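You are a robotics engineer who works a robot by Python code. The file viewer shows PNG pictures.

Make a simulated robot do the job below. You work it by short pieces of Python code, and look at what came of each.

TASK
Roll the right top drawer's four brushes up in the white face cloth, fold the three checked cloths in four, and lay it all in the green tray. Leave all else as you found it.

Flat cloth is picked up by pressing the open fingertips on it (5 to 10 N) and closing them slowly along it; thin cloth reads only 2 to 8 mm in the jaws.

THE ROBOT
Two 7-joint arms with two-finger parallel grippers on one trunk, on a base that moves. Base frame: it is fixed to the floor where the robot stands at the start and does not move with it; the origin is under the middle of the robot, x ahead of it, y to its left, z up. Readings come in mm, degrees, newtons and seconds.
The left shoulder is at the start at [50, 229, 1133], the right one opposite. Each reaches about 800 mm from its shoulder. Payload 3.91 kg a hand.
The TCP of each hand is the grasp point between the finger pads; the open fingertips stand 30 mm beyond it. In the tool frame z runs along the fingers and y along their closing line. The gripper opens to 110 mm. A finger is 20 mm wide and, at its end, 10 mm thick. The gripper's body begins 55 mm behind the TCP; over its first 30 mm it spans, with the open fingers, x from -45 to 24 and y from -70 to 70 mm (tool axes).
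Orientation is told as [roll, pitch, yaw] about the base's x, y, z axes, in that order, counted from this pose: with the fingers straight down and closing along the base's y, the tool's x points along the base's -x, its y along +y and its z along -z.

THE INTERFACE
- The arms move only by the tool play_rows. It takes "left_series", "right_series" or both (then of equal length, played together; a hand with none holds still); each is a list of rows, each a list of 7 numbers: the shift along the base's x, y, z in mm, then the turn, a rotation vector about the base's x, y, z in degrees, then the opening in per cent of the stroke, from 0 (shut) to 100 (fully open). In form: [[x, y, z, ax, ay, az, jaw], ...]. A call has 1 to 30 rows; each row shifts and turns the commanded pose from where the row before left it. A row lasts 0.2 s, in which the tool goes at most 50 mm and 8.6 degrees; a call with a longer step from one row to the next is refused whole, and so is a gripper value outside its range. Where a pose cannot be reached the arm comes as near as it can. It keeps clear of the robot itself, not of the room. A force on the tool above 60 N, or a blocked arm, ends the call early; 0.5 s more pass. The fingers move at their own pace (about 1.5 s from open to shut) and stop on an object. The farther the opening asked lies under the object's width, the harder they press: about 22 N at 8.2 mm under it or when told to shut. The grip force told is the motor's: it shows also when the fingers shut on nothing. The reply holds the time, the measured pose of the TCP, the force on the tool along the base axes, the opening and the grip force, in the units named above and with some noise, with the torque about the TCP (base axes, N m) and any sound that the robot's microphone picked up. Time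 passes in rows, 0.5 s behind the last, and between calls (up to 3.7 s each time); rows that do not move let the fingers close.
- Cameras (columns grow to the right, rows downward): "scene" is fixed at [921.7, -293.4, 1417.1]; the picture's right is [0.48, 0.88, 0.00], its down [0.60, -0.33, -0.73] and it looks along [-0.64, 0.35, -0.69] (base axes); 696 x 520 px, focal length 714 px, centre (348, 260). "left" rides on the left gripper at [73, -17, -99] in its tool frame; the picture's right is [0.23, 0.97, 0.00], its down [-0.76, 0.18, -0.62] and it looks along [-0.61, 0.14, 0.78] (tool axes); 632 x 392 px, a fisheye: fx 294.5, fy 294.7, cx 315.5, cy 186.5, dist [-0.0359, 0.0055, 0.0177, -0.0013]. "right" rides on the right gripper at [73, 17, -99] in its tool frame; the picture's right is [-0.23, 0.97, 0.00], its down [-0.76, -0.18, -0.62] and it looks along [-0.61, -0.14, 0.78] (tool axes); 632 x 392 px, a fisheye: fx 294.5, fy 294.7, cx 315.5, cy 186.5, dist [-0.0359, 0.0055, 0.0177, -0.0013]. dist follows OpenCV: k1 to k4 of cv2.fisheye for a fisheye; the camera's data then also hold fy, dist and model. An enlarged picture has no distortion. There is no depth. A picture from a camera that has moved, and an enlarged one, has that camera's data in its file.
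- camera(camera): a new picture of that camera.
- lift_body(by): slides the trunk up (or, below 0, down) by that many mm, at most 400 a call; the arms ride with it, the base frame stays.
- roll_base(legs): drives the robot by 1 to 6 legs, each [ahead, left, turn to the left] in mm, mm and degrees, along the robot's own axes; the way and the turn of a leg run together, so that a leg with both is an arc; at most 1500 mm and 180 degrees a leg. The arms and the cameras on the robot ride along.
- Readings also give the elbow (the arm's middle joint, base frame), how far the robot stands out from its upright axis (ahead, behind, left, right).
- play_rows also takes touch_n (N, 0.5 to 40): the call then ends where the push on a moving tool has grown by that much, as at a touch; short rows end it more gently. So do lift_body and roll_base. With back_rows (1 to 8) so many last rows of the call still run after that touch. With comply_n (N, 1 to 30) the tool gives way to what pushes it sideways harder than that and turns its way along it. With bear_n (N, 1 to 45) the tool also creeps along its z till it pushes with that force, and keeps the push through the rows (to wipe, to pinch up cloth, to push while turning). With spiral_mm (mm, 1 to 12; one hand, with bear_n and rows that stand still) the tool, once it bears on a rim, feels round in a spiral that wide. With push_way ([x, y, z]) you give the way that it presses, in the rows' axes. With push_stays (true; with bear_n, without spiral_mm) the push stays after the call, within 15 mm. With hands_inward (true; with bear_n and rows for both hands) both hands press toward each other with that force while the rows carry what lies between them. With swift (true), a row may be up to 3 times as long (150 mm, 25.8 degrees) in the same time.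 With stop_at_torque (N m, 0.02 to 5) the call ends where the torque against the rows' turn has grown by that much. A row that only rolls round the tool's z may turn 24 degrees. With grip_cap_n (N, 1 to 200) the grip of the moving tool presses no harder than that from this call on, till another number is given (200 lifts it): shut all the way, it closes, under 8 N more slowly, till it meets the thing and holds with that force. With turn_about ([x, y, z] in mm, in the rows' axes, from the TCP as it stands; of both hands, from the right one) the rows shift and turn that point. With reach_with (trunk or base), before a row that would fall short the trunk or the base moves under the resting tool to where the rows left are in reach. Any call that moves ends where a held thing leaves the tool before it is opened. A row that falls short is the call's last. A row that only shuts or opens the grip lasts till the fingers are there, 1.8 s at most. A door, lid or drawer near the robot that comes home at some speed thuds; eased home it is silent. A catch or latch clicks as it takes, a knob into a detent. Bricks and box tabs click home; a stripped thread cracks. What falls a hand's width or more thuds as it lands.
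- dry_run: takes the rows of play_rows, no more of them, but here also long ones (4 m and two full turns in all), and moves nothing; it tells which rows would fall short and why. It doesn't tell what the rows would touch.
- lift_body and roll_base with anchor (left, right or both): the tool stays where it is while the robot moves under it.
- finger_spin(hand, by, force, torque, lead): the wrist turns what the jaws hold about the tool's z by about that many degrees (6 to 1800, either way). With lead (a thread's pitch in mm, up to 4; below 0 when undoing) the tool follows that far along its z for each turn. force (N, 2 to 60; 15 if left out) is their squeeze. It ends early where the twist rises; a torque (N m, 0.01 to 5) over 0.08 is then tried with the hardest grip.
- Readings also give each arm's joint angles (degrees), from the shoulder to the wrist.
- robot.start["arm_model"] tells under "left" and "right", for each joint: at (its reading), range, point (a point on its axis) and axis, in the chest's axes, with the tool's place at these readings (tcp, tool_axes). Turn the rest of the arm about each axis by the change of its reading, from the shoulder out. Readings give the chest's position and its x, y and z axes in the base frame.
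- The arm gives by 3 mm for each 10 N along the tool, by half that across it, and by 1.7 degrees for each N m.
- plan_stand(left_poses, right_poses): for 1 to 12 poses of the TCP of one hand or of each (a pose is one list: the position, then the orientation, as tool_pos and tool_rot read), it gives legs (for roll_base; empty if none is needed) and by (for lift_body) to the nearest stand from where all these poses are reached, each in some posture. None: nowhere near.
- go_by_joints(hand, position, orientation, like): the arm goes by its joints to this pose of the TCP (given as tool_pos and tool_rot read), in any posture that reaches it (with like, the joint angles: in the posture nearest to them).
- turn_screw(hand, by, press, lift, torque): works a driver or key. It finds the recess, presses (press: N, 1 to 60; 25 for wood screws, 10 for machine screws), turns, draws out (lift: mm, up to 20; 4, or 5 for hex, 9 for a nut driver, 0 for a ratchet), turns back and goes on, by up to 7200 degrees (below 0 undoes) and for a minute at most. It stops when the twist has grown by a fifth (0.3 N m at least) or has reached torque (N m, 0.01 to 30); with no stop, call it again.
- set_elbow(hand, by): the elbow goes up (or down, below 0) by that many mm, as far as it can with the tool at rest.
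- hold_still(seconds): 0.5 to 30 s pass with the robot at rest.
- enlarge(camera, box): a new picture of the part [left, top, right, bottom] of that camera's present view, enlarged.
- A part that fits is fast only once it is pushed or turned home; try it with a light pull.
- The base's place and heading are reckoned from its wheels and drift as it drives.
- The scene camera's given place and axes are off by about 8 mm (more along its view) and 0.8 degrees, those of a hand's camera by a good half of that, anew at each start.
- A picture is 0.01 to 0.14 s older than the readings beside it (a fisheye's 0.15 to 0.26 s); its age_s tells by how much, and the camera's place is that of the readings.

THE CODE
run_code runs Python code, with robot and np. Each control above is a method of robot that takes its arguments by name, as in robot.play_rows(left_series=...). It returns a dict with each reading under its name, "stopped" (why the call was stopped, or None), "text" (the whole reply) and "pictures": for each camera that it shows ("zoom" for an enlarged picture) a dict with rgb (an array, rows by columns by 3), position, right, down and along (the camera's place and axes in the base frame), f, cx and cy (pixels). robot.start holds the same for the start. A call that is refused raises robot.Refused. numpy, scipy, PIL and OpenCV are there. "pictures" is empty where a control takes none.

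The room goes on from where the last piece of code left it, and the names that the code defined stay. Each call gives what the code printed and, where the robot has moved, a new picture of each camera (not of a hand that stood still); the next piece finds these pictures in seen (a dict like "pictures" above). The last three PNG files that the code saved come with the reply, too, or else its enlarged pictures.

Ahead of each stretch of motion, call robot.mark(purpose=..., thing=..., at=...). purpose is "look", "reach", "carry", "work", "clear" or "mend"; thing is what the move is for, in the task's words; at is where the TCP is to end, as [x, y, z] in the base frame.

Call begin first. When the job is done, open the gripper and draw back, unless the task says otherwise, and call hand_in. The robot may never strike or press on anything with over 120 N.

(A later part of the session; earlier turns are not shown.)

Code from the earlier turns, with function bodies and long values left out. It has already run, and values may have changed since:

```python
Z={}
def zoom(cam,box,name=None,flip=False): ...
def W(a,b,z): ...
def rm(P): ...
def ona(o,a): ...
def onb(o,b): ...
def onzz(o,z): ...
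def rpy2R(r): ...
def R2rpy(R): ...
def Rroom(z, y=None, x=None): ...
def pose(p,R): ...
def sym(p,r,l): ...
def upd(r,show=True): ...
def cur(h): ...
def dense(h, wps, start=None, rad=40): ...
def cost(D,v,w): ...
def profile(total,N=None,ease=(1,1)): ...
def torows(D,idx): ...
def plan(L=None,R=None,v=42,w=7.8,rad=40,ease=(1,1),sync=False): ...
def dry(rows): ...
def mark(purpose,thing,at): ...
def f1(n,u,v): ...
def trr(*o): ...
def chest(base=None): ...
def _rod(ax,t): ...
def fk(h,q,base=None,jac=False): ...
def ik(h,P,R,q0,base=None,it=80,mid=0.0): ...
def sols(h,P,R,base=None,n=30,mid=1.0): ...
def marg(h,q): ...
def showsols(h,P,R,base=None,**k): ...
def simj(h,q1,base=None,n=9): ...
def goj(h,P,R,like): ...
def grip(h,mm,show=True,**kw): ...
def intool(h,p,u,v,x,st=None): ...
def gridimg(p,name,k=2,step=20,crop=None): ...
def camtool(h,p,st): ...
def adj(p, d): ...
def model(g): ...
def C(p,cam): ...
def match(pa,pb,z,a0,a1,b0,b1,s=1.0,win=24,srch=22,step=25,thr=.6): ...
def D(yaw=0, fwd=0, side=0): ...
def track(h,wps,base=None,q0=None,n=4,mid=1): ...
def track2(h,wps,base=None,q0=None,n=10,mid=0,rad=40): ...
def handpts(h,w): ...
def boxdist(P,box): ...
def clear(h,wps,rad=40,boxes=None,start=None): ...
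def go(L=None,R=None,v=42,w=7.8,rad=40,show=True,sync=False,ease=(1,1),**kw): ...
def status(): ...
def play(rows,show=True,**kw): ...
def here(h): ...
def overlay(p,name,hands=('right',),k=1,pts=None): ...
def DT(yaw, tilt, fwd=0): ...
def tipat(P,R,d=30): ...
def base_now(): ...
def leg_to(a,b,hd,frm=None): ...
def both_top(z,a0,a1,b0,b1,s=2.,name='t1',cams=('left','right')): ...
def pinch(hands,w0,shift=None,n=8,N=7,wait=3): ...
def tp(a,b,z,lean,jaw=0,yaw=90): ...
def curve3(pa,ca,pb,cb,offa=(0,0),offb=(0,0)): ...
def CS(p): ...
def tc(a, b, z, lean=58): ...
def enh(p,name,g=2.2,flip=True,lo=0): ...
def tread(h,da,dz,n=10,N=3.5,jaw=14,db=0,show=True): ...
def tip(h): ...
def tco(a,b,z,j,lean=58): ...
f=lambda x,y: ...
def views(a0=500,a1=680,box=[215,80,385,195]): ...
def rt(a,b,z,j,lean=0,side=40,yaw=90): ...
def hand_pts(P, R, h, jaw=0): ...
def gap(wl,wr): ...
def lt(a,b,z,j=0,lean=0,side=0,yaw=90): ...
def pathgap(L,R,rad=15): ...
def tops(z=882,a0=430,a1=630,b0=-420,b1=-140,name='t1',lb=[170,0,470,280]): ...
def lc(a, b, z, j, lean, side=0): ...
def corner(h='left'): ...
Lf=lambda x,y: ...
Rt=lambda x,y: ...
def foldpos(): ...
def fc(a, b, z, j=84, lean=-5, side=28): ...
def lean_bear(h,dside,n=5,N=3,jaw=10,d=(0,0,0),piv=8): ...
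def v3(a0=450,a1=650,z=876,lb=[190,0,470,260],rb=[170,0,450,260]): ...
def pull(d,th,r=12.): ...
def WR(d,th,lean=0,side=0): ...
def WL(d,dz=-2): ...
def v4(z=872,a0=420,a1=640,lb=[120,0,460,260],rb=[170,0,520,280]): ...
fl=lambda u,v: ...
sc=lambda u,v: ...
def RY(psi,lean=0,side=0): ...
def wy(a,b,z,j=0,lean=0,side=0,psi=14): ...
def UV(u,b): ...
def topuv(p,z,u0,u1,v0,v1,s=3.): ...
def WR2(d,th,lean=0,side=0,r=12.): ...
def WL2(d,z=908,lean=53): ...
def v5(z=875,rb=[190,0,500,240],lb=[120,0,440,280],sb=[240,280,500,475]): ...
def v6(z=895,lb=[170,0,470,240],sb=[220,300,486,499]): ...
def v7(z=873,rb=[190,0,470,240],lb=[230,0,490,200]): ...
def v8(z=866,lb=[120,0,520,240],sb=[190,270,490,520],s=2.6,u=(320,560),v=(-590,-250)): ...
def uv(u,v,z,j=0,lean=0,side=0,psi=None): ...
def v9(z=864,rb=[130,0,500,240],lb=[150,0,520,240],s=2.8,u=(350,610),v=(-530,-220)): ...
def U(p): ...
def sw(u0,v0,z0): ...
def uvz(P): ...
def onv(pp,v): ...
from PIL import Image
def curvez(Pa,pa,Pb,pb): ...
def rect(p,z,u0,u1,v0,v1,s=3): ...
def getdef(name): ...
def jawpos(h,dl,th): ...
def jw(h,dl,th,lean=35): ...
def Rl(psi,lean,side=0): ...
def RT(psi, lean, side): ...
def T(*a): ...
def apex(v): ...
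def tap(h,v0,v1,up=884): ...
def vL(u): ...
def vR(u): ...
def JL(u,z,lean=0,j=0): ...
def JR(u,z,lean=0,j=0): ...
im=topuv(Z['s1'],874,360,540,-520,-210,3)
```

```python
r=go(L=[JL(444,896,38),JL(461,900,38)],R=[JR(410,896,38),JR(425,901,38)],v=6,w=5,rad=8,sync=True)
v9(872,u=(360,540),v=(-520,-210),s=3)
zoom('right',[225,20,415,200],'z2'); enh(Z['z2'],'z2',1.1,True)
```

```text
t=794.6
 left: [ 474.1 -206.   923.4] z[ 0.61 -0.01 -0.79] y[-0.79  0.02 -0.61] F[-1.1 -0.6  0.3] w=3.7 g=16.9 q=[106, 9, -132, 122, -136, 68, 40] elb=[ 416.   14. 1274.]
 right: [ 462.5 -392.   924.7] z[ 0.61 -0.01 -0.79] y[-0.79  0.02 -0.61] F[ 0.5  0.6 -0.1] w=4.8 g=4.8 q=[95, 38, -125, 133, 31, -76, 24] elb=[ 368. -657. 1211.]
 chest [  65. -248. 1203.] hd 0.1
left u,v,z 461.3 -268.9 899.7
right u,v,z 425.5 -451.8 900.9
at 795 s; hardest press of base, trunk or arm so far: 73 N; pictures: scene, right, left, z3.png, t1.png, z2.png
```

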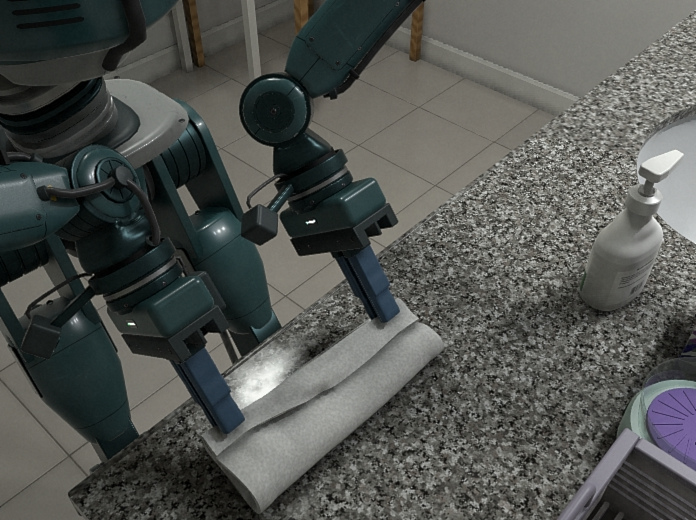

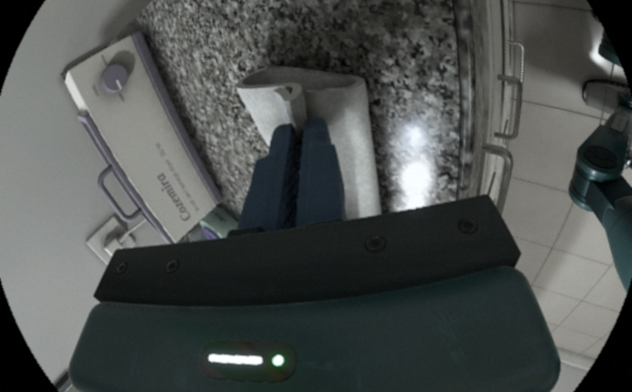

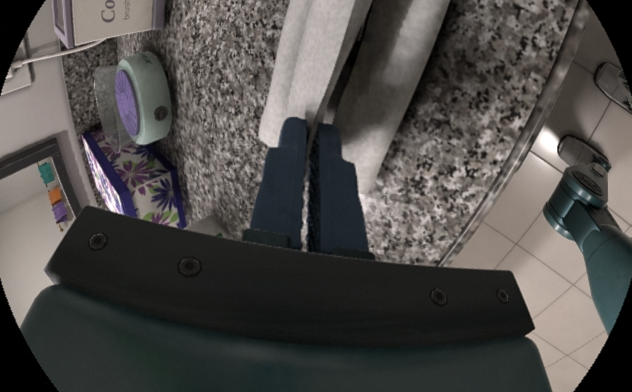

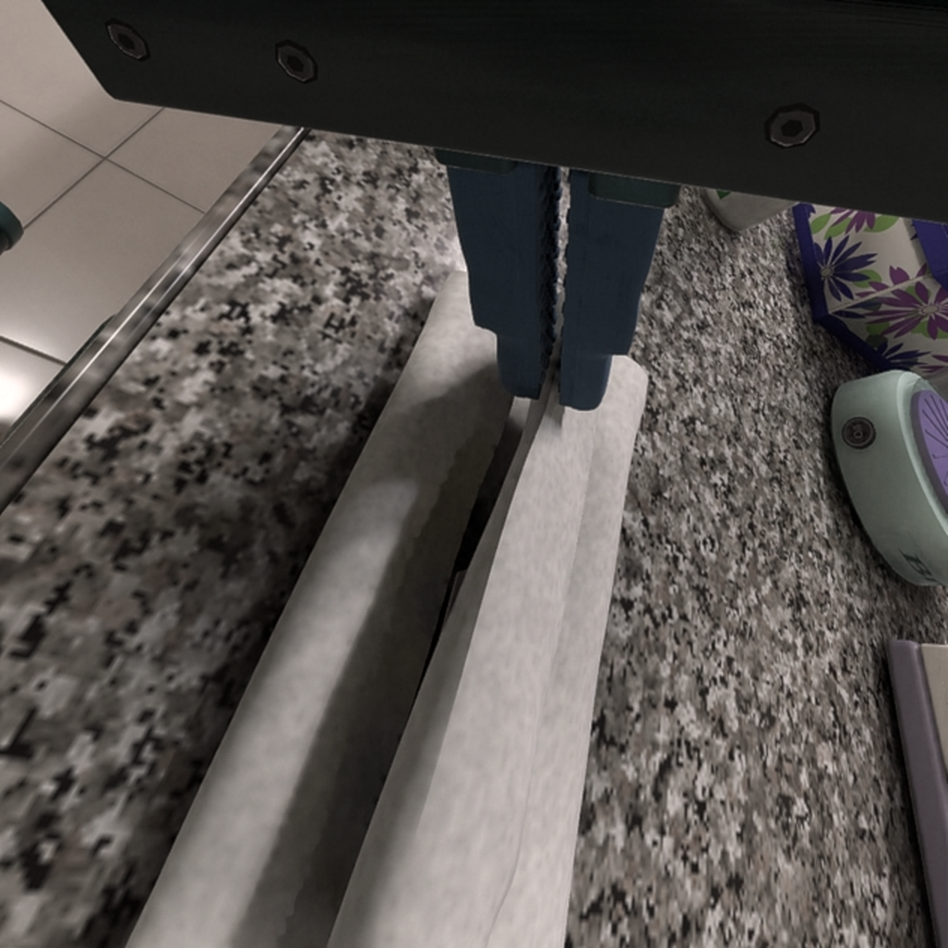

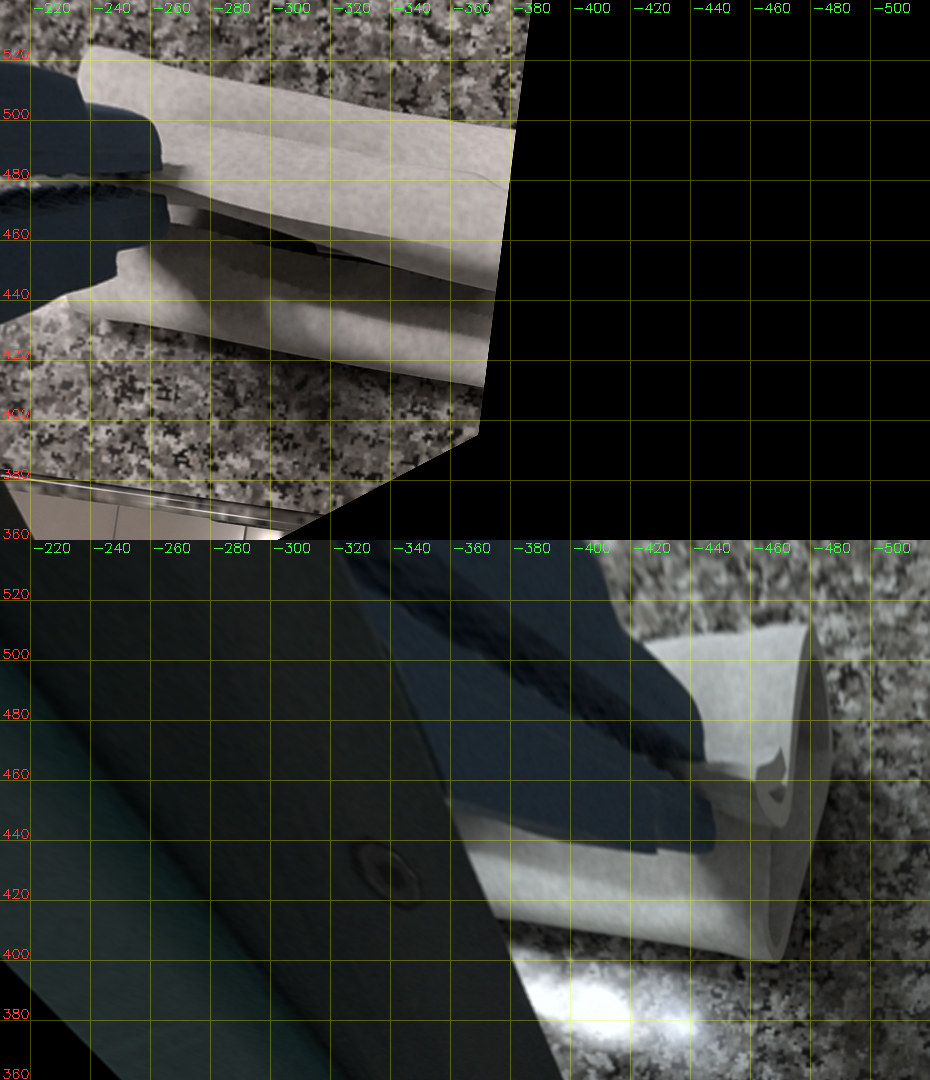

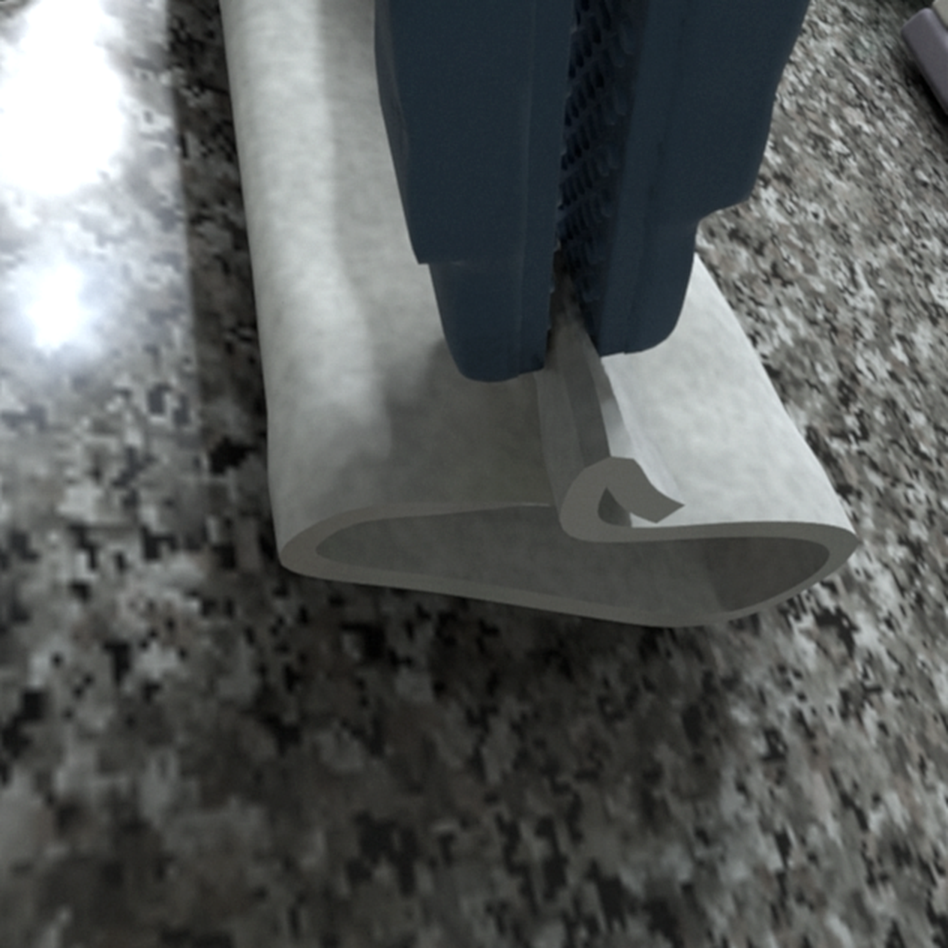

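```python
r=go(L=[JL(478,910,34),JL(505,934,20),JL(530,934,10)],R=[JR(443,912,34),JR(470,938,20),JR(497,938,10)],v=9,w=5,rad=12,sync=True)
v9(876,u=(370,550),v=(-520,-210),s=3)
zoom('right',[280,20,470,200],'z2'); enh(Z['z2'],'z2',1.0,True)
```

```text
t=797.6
 left: [ 556.4 -206.   963.1] z[ 0.18 -0.   -0.98] y[-0.98  0.02 -0.18] F[-1.  -0.2  0. ] w=3.7 g=17.2 q=[105, 15, -120, 92, -86, 61, -16] elb=[ 410.   44. 1275.]
 right: [ 546.9 -392.5  967.4] z[ 0.17 -0.   -0.98] y[-0.98  0.02 -0.17] F[0.2 0.3 0.3] w=4.4 g=4.7 q=[103, 35, -116, 103, 87, -66, -20] elb=[ 375. -639. 1256.]
 chest [  65. -248. 1204.] hd 0.1
left u,v,z 530.0 -277.6 933.6
right u,v,z 496.2 -461.2 937.9
at 798 s; hardest press of base, trunk or arm so far: 73 N; pictures: scene, right, left, z3.png, t1.png, z2.png
```

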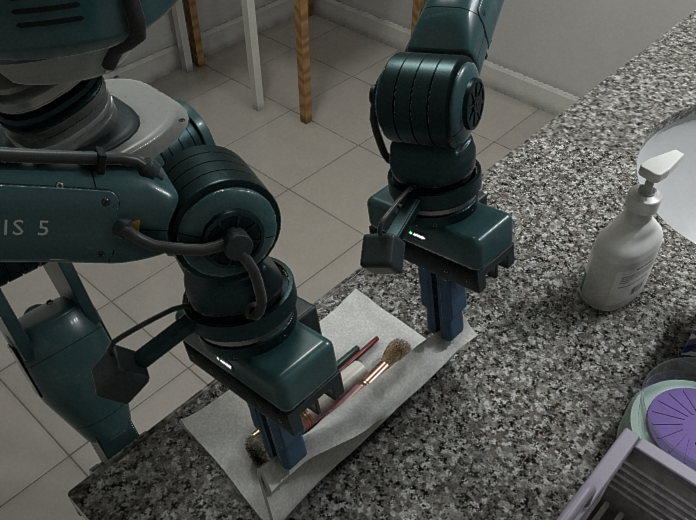

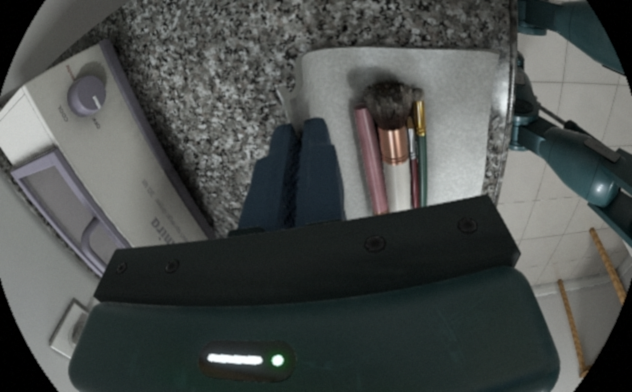

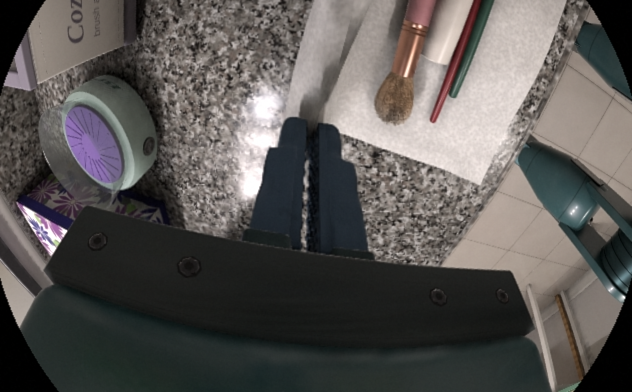

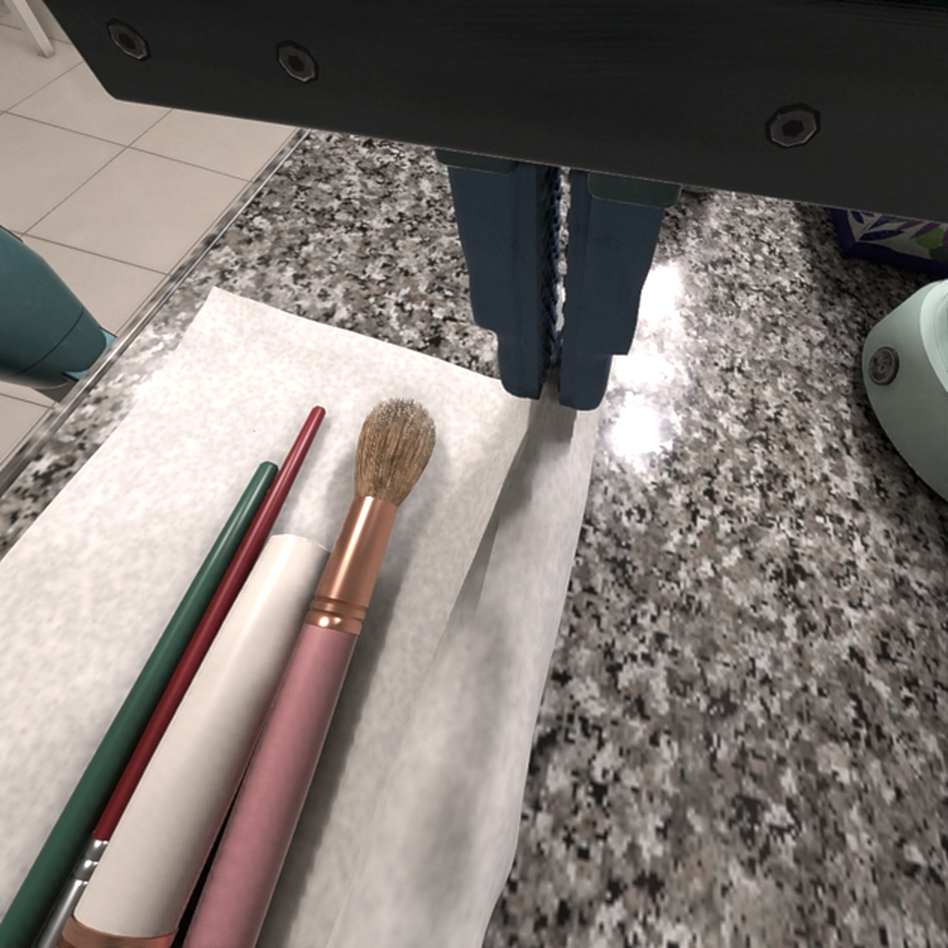

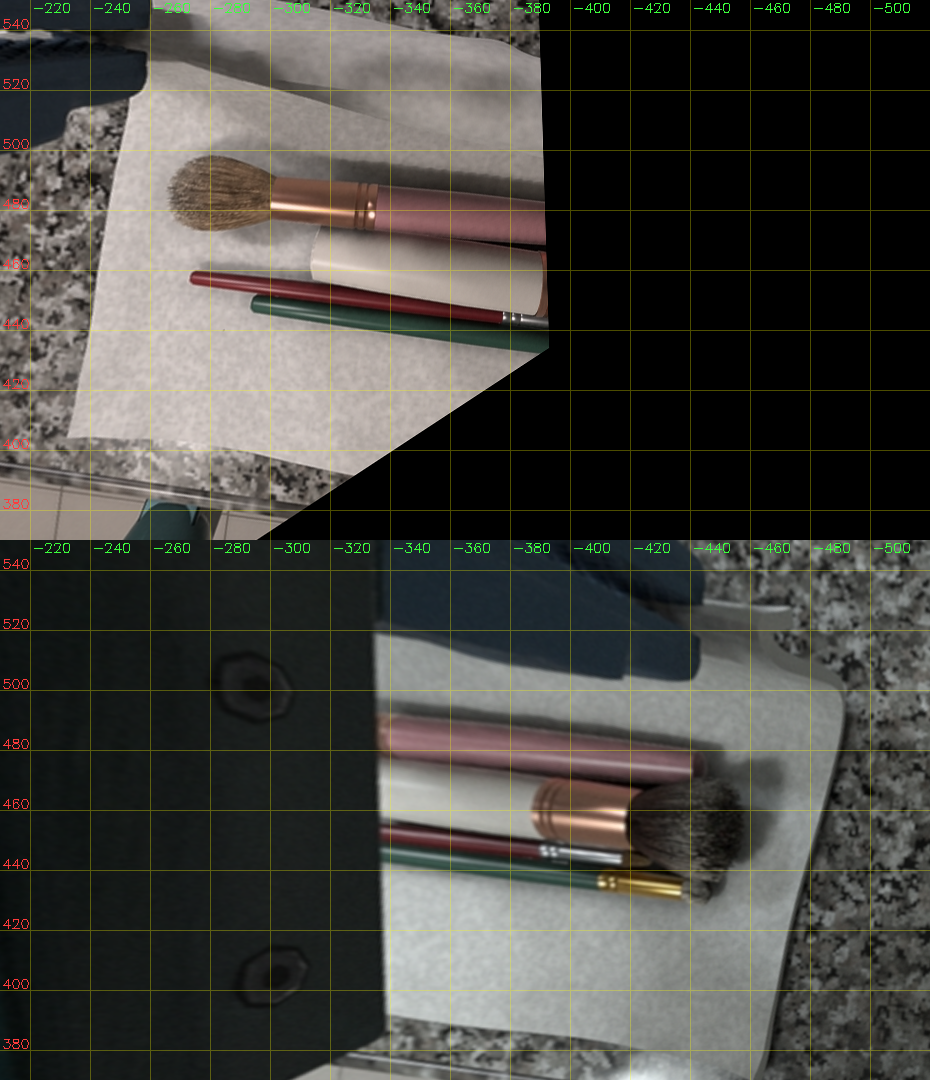

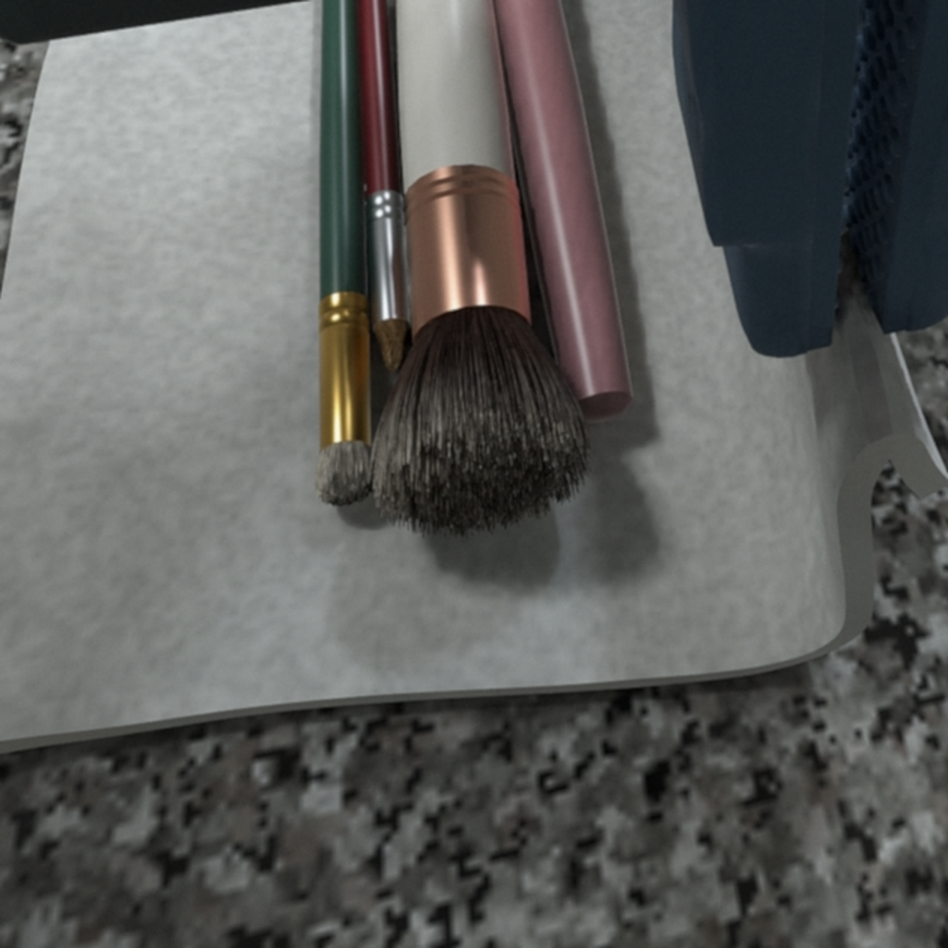

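```python
wl=[JL(556,922,3),JL(574,897,0),JL(569,869,0)]
wr=[JR(524,925,3),JR(544,897,0),JR(539,870,0)]
mark('mend','face cloth: lay the far edge back flat',wr[-1][0])
r=go(L=wl,R=wr,v=14,w=6,rad=14,sync=True,show=False)
r=grip('both',29,show=False)
wl=[uv(566,-283,912,27,0,0,-1.5),uv(484,-302,912,25,0,0,3)]
wr=[uv(536,-470,920,29,0,0,-1.5),uv(470,-520,935,29,0,0,-1.5)]
g=pathgap(wl,wr,20); assert min(g)>20,g
mark('reach','pink brush',uv(484,-302,866,25,0,0,3)[0])
r=go(L=wl,R=wr,v=26,rad=20,sync=True)
v9(872,u=(370,640),v=(-520,-210),s=2.6)
zoom('scene',[170,270,560,520],'s1')
```

```text
t=802.5
 left: [ 518.4 -236.   942.1] z[-0.   -0.01 -1.  ] y[-1.   -0.05  0.  ] F[-0.7  0.4  0. ] w=25.7 g=0.1 q=[101, 10, -118, 89, -77, 65, -15] elb=[ 419.   19. 1256.]
 right: [ 533.7 -454.7  965.3] z[ 0.01  0.   -1.  ] y[-1.    0.03 -0.01] F[ 0.3 -0.2  0.3] w=28.6 g=0.0 q=[103, 43, -116, 101, 96, -71, -34] elb=[ 350. -675. 1249.]
 chest [  65. -248. 1204.] hd 0.1
left u,v,z 483.0 -301.8 912.1
right u,v,z 470.0 -520.4 935.3
at 802 s; hardest press of base, trunk or arm so far: 73 N; pictures: scene, right, left, z3.png, t1.png, s1.png
```

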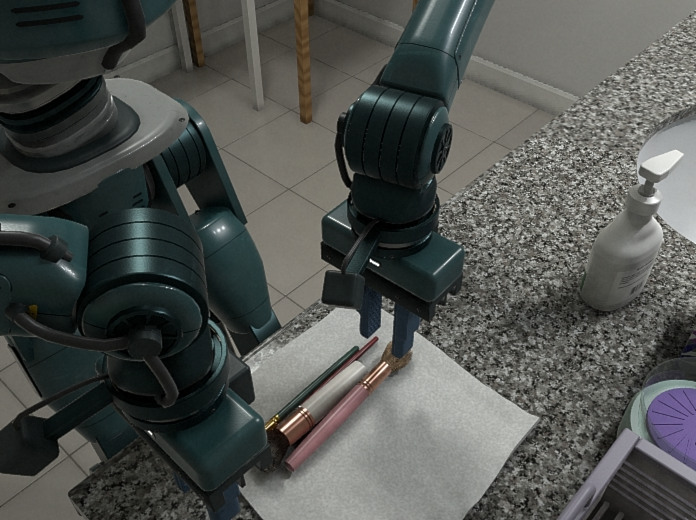

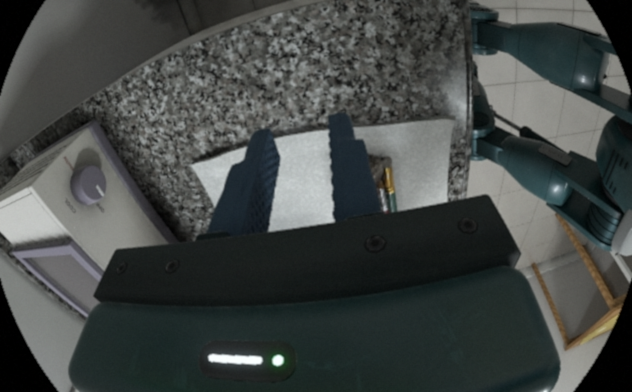

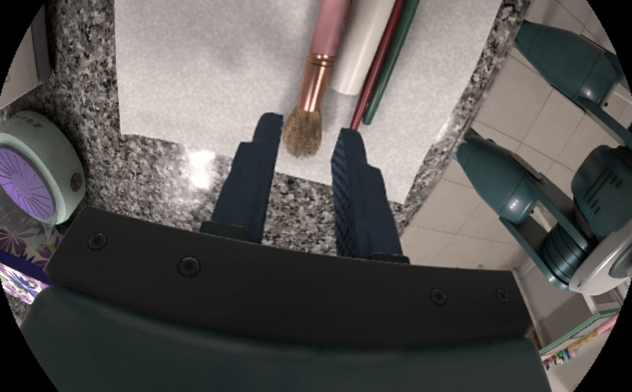

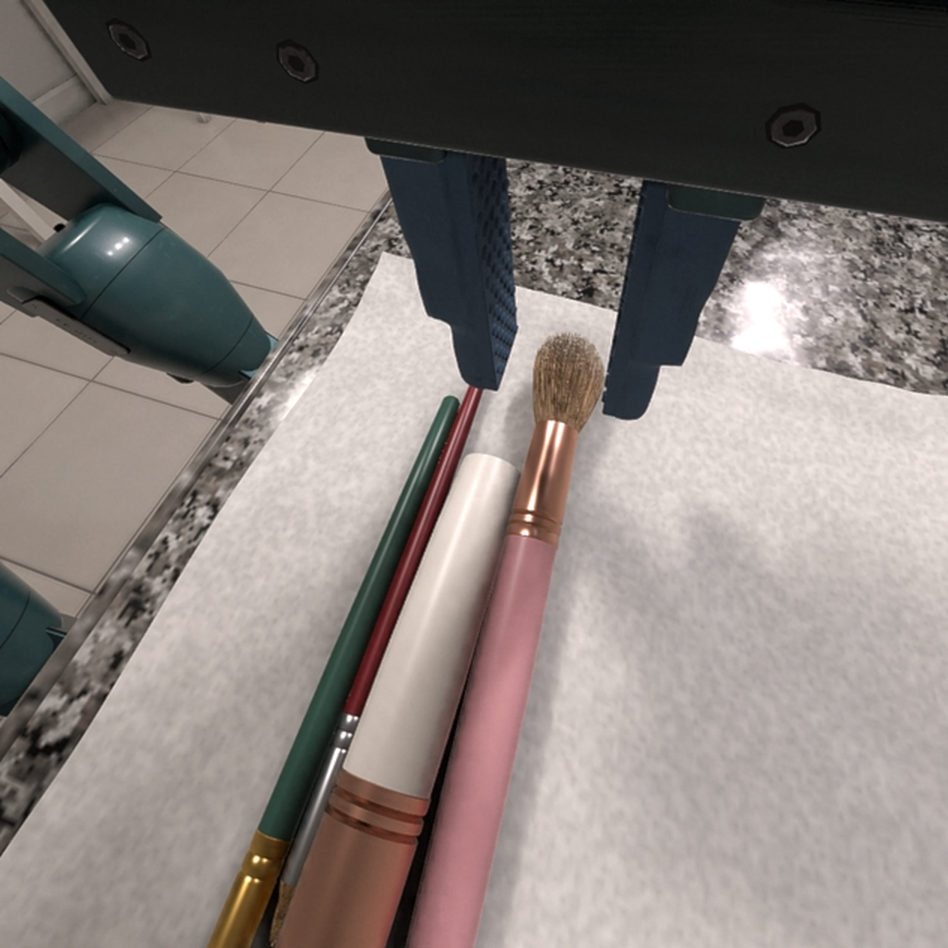

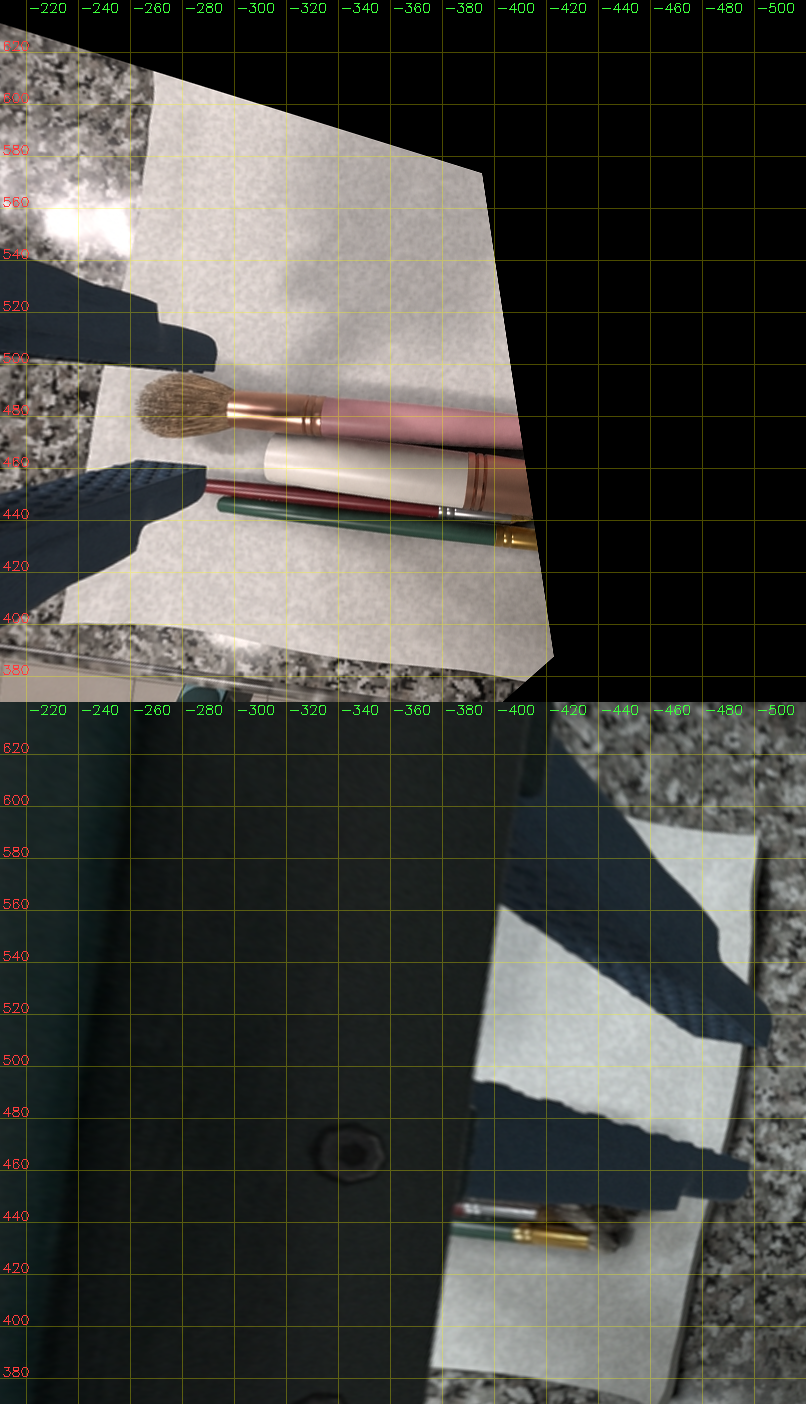

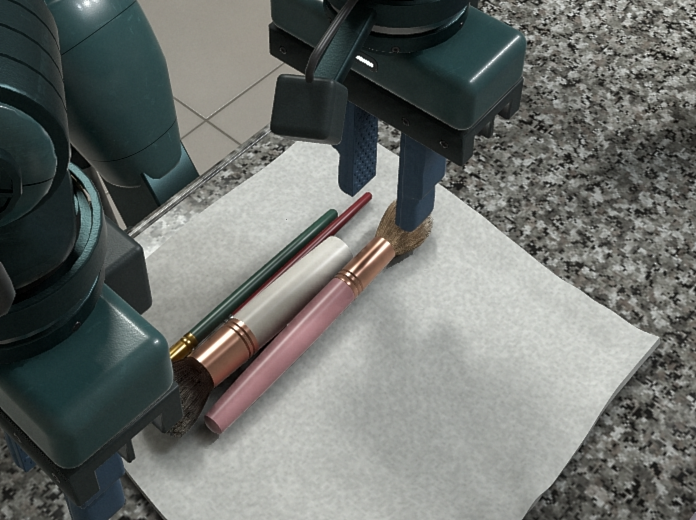

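```python
status()
for n in ['uv','go','pinch','v9','grip','tread','JL','JR','mark','topuv','zoom','enh','T','pathgap','plan','play']:
    try:
        print(getdef(n)); print('---')
    except Exception as e: print(n,e)
```

```text
t=802.5
 left: [ 518.4 -236.   942.1] z[-0.   -0.01 -1.  ] y[-1.   -0.05  0.  ] F[-0.7  0.4  0. ] w=25.7 g=0.1 q=[101, 10, -118, 89, -77, 65, -15] elb=[ 419.   19. 1256.]
 right: [ 533.7 -454.7  965.3] z[ 0.01  0.   -1.  ] y[-1.    0.03 -0.01] F[ 0.3 -0.2  0.3] w=28.6 g=0.0 q=[103, 43, -116, 101, 96, -71, -34] elb=[ 350. -675. 1249.]
 chest [  65. -248. 1204.] hd 0.1
['def uv(u,v,z,j=0,lean=0,side=0,psi=15):\n    p=nn*u+vv*v; return wy(p[0],p[1],z,j,lean,side,psi)', 'def uv(u,v,z,j=0,lean=0,side=0,psi=None):\n    p=nn*u+vv*v; return wy(p[0],p[1],z,j,lean,side,PS if psi is None else psi)']
---
["def go(L=None,R=None,v=42,w=7.8,rad=40,show=True,sync=False,ease=(1,1),**kw):\n    rows=plan(L,R,v,w,rad,ease,sync); \n    n=len(next(iter(rows.values())))\n    import io,contextlib\n    with contextlib.redirect_stdout(io.StringIO()) as f: d=dry(rows)\n    if 'every row' not in d['text']: print('NOT PLAYED',f.getvalue()); raise RuntimeError('out of reach')\n    return play(rows,show,**kw)"]
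---
["def pinch(hands,w0,shift=None,n=8,N=7,wait=3):\n    rows={}\n    for h in hands:\n        d=np.zeros(3) if shift is None else RM@np.array(shift[h] if isinstance(shift,dict) else shift,float)\n        rows[h+'_series']=[[0,0,0,0,0,0,w0/1.1]]*wait+[[*map(float,d/n),0,0,0,w0*(1-(i+1)/n)/1.1] for i in range(n)]+[[0,0,0,0,0,0,0]]\n    return play(rows,bear_n=N)"]
---
["def v9(z=868,rb=[130,0,500,240],lb=[180,0,490,220],s=3,u=(340,550),v=(-580,-280)):\n    pl=C(zoom('left',lb),'left'); pr=C(zoom('right',rb),'right')\n    enh(zoom('right',rb,'z1'),'z1',1.15,True); enh(zoom('left',lb,'z3'),'z3',1.1,True)\n    Image.fromarray(np.vstack([topuv(pl,z,u[0],u[1],v[0],v[1],s),topuv(pr,z,u[0],u[1],v[0],v[1],s)])).save('t1.png')\n    for h in('left','right'): t=tip(h); print(h,'u,v,z',round(t@nn,1),round(t@vv,1),t[2].round(1))", "def v9(z=864,rb=[130,0,500,240],lb=[150,0,520,240],s=2.8,u=(350,610),v=(-530,-220)):\n    pl=C(zoom('left',lb),'left'); pr=C(zoom('right',rb),'right')\n    enh(zoom('right',rb,'z1'),'z1',1.15,True); enh(zoom('left',lb,'z3'),'z3',1.1,True)\n    Image.fromarray(np.vstack([topuv(pl,z,u[0],u[1],v[0],v[1],s),topuv(pr,z,u[0],u[1],v[0],v[1],s)])).save('t1.png')\n    for h in('left','right'): t=tip(h); print(h,'u,v,z',round(t@nn,1),round(t@vv,1),t[2].round(1))"]
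---
["def grip(h,mm,show=True,**kw):\n    if h=='both': rows={'left_series':[[0,0,0,0,0,0,mm/1.1]],'right_series':[[0,0,0,0,0,0,mm/1.1]]}\n    else: rows={h+'_series':[[0,0,0,0,0,0,mm/1.1]]}\n    return play(rows,show,**kw)"]
---
["def tread(h,da,dz,n=10,N=3.5,jaw=14,db=0,show=True):\n    d=RM@np.array([da,db,dz])/n\n    return play({h+'_series':[[*map(float,d),0,0,0,jaw/1.1]]*n},show=show,bear_n=N,push_way=[0,0,-1])"]
---
[]
---
[]
---
['def mark(purpose,thing,at): robot.mark(purpose=purpose,thing=thing,at=[float(x) for x in W(*at)])']
---
['def topuv(p,z,u0,u1,v0,v1,s=3.):\n    us=np.linspace(u1,u0,int((u1-u0)*s)); vs=np.linspace(v1,v0,int((v1-v0)*s))\n    return rect(p,(0,0,z),tuple(vv),tuple(nn),v0,v1,u0,u1,s,None,20)']
---
["def zoom(cam,box,name=None,flip=False):\n    r=robot.enlarge(camera=cam,box=[float(b) for b in box])\n    p=r['pictures']['zoom']\n    if name:\n        Z[name]=p\n        im=Image.fromarray(p['rgb'])\n        if flip: im=im.rotate(180)\n        im.save(name+'.png')\n    return p"]
---
["def enh(p,name,g=2.2,flip=True,lo=0):\n    a=np.clip((p['rgb'].astype(float)-lo)*g,0,255).astype(np.uint8); im=Image.fromarray(a)\n    (im.rotate(180) if flip else im).resize((948,948) if a.shape[0]==a.shape[1] else (1044,780),Image.LANCZOS).save(name+'.png')"]
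---
[]
---
["def pathgap(L,R,rad=15):\n    DL=dense('left',L,rad=rad); DR=dense('right',R,rad=rad); out=[]\n    for f in np.linspace(0,1,21):\n        i=int(f*(len(DL[0])-1)); j=int(f*(len(DR[0])-1))\n        out.append(gap((rm(DL[0][i]),DL[1][i].as_matrix(),DL[2][i]*1.1),(rm(DR[0][j]),DR[1][j].as_matrix(),DR[2][j]*1.1)))\n    return out"]
---
["def plan(L=None,R=None,v=42,w=7.8,rad=40,ease=(1,1),sync=False):\n    Ds={h:dense(h,x,rad=rad) for h,x in(('left',L),('right',R)) if x}\n    Cs={h:cost(D,v,w) for h,D in Ds.items()}\n    if sync and len(Cs)==2:\n        c=np.r_[0,np.cumsum(np.maximum(np.diff(Cs['left']),np.diff(Cs['right'])))]; Cs={h:c for h in Cs}\n    f=profile(max(c[-1] for c in Cs.values()),ease=ease)\n    return {h+'_series':torows(Ds[h],np.interp(f*Cs[h][-1],Cs[h],np.arange(len(Cs[h])))) for h in Ds}"]
---
["def play(rows,show=True,**kw):\n    n=len(next(iter(rows.values()))); k=int(np.ceil(n/30)); m=int(np.ceil(n/k))\n    for i in range(0,n,m):\n        part={a:b[i:i+m] for a,b in rows.items()}\n        r=upd(robot.play_rows(**part,**kw),False)\n        for a,b in part.items(): JAW[a[:-7]]=b[-1][6]\n        if r['stopped']: break\n    if show: status()\n    extra=[l for l in r['text'].split('\\n') if not any(l.startswith(q) for q in('t:','left_','right_','trunk','robot x','stands','chest'))]\n    if extra: print(' |',' | '.join(extra))\n    return r", "def play(rows,show=True,**kw):\n    n=len(next(iter(rows.values()))); k=int(np.ceil(n/30)); m=int(np.ceil(n/k))\n    for i in range(0,n,m):\n        part={a:b[i:i+m] for a,b in rows.items()}\n        r=upd(robot.play_rows(**part,**kw),False)\n        for a,b in part.items(): JAW[a[:-7]]=b[-1][6]\n        if r['stopped']: break\n    if show: status()\n    extra=[l for l in r['text'].split('\\n') if not any(l.startswith(q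) for q in('t:','left_','right_','trunk','robot x','stands','chest','right joints','left joints','hardest','stops so far','stopped in'))]\n    if extra or (r['stopped'] and not show): print(' |',' | '.join(extra),r['stopped'] if not show else '')\n    return r"]
---
at 802 s; hardest press of base, trunk or arm so far: 73 N; pictures: none, as the robot has not moved
```

```python
v9(868,u=(350,560),v=(-520,-220),s=3)
import inspect
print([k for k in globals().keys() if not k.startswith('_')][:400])
```

```text
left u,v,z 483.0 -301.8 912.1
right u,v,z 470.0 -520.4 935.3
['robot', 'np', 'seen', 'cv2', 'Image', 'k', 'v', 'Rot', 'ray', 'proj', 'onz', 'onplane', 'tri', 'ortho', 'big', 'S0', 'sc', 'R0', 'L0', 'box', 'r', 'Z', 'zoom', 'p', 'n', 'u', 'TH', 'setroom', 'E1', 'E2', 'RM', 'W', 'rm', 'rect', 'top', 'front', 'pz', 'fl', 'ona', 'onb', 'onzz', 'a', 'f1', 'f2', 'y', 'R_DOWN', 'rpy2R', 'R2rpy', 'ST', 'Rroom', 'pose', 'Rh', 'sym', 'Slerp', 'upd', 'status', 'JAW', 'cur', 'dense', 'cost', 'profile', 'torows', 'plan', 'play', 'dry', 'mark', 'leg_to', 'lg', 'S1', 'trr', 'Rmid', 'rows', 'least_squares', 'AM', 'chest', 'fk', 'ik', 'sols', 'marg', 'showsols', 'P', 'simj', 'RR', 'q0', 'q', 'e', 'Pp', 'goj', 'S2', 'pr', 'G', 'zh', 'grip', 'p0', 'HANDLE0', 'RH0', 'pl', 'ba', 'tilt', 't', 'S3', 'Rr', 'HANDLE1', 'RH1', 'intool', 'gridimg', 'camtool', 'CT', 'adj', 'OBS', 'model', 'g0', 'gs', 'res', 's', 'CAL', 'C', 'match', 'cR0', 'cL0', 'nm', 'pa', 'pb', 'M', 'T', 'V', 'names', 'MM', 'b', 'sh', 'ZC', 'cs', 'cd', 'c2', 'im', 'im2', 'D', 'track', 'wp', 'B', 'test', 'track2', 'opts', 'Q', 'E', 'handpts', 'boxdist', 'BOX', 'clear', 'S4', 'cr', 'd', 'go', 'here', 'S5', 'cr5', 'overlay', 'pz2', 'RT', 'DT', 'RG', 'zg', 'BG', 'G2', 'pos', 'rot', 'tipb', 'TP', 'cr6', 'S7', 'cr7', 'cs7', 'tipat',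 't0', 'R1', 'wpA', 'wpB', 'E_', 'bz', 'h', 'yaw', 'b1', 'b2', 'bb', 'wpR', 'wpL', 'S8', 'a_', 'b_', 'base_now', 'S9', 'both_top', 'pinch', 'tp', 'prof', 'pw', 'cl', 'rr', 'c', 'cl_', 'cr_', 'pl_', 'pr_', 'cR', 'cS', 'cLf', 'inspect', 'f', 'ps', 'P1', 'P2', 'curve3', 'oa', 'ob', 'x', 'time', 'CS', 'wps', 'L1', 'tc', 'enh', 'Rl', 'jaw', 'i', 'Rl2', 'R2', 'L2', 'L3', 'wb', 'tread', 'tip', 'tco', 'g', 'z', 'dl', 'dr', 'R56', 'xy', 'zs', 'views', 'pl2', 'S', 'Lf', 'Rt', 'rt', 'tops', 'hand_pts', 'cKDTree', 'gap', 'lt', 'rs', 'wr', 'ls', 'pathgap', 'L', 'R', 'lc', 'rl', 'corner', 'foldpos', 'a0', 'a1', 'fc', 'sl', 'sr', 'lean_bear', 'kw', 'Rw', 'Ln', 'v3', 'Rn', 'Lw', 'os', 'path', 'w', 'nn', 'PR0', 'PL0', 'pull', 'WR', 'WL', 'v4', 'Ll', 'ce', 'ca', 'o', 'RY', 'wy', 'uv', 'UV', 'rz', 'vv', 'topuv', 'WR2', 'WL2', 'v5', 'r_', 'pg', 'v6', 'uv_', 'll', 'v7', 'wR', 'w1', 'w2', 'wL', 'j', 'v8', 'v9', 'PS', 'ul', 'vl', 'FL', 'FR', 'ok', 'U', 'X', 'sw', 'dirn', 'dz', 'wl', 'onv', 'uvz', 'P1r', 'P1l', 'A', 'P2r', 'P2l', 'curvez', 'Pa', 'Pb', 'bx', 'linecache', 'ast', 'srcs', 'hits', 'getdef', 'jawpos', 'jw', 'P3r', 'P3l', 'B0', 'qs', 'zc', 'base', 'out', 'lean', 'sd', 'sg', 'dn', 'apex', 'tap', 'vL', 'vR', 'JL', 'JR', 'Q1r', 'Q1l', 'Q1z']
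at 802 s; hardest press of base, trunk or arm so far: 73 N; pictures: z1.png, z3.png, t1.png
```

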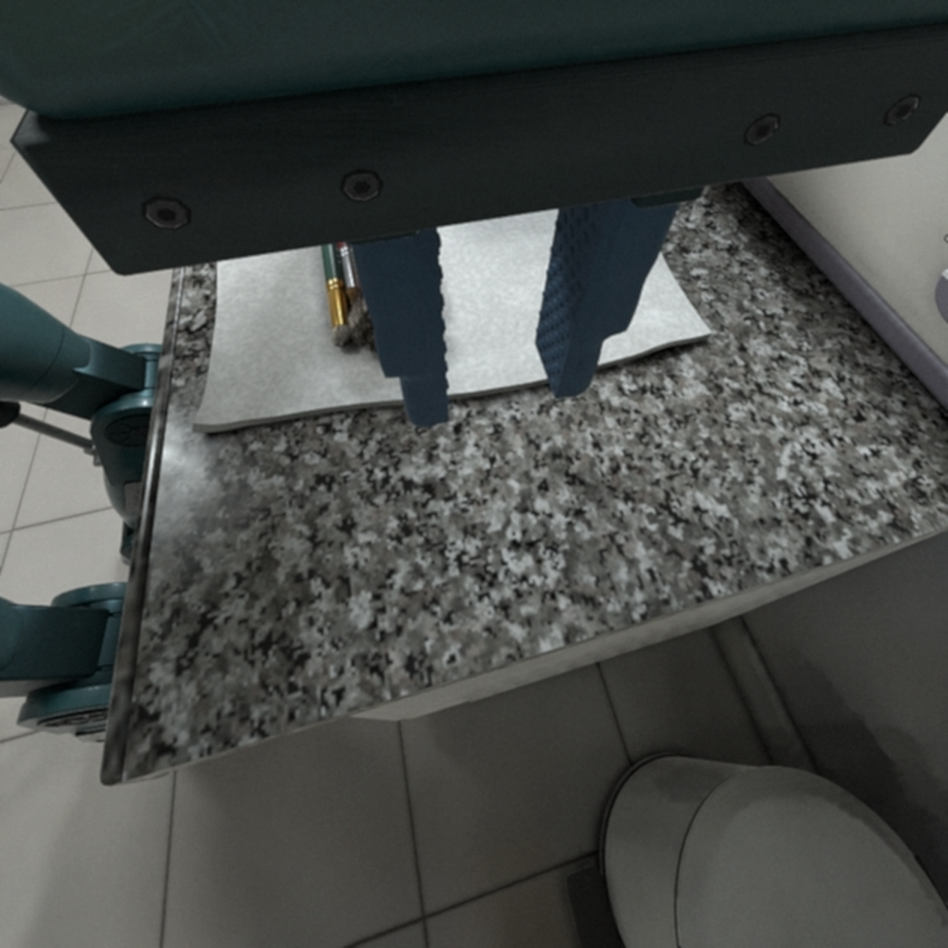

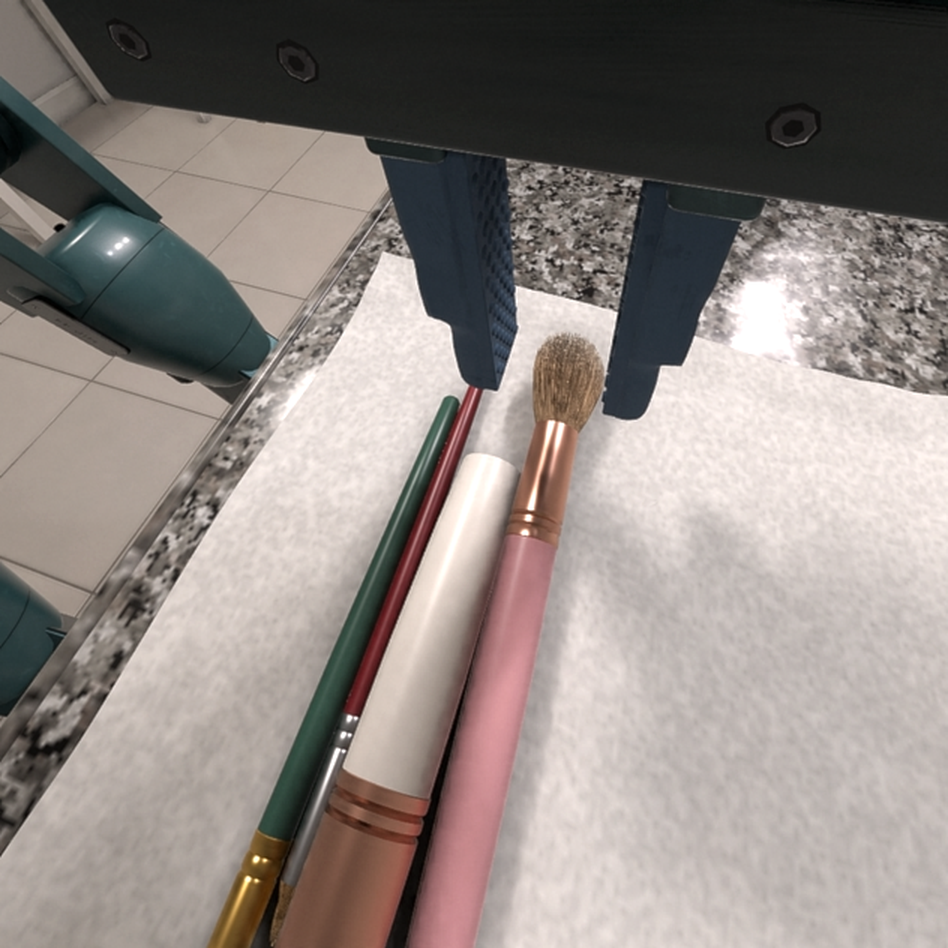

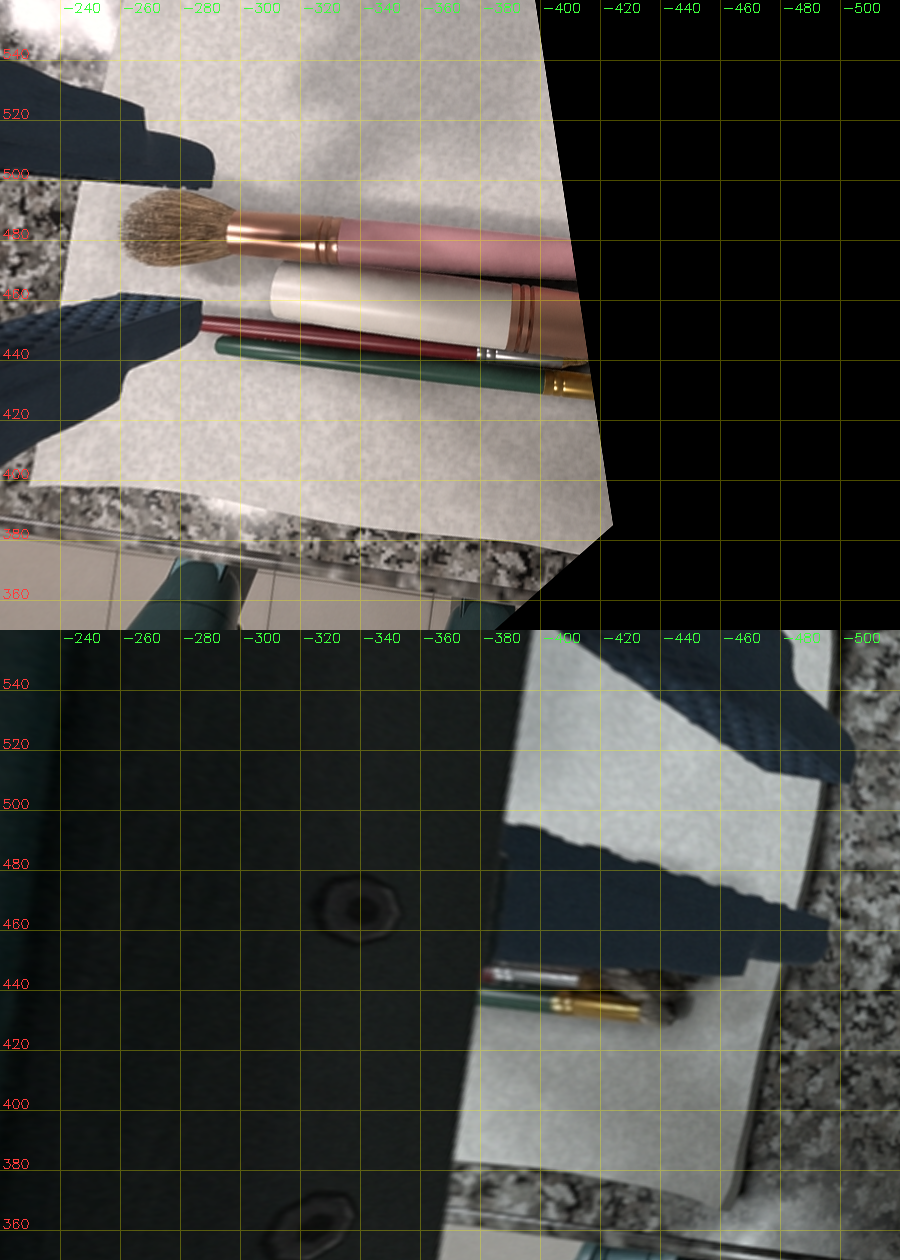

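```python
p=robot.camera(camera='scene')['pictures']['scene']; Image.fromarray(p['rgb']).save('s0.png')
p=robot.camera(camera='left')['pictures']['left']; Image.fromarray(p['rgb']).rotate(180).save('s1.png')
p=robot.camera(camera='right')['pictures']['right']; Image.fromarray(p['rgb']).rotate(180).save('s2.png')
```

```text
at 802 s; hardest press of base, trunk or arm so far: 73 N; pictures: s0.png, s1.png, s2.png
```

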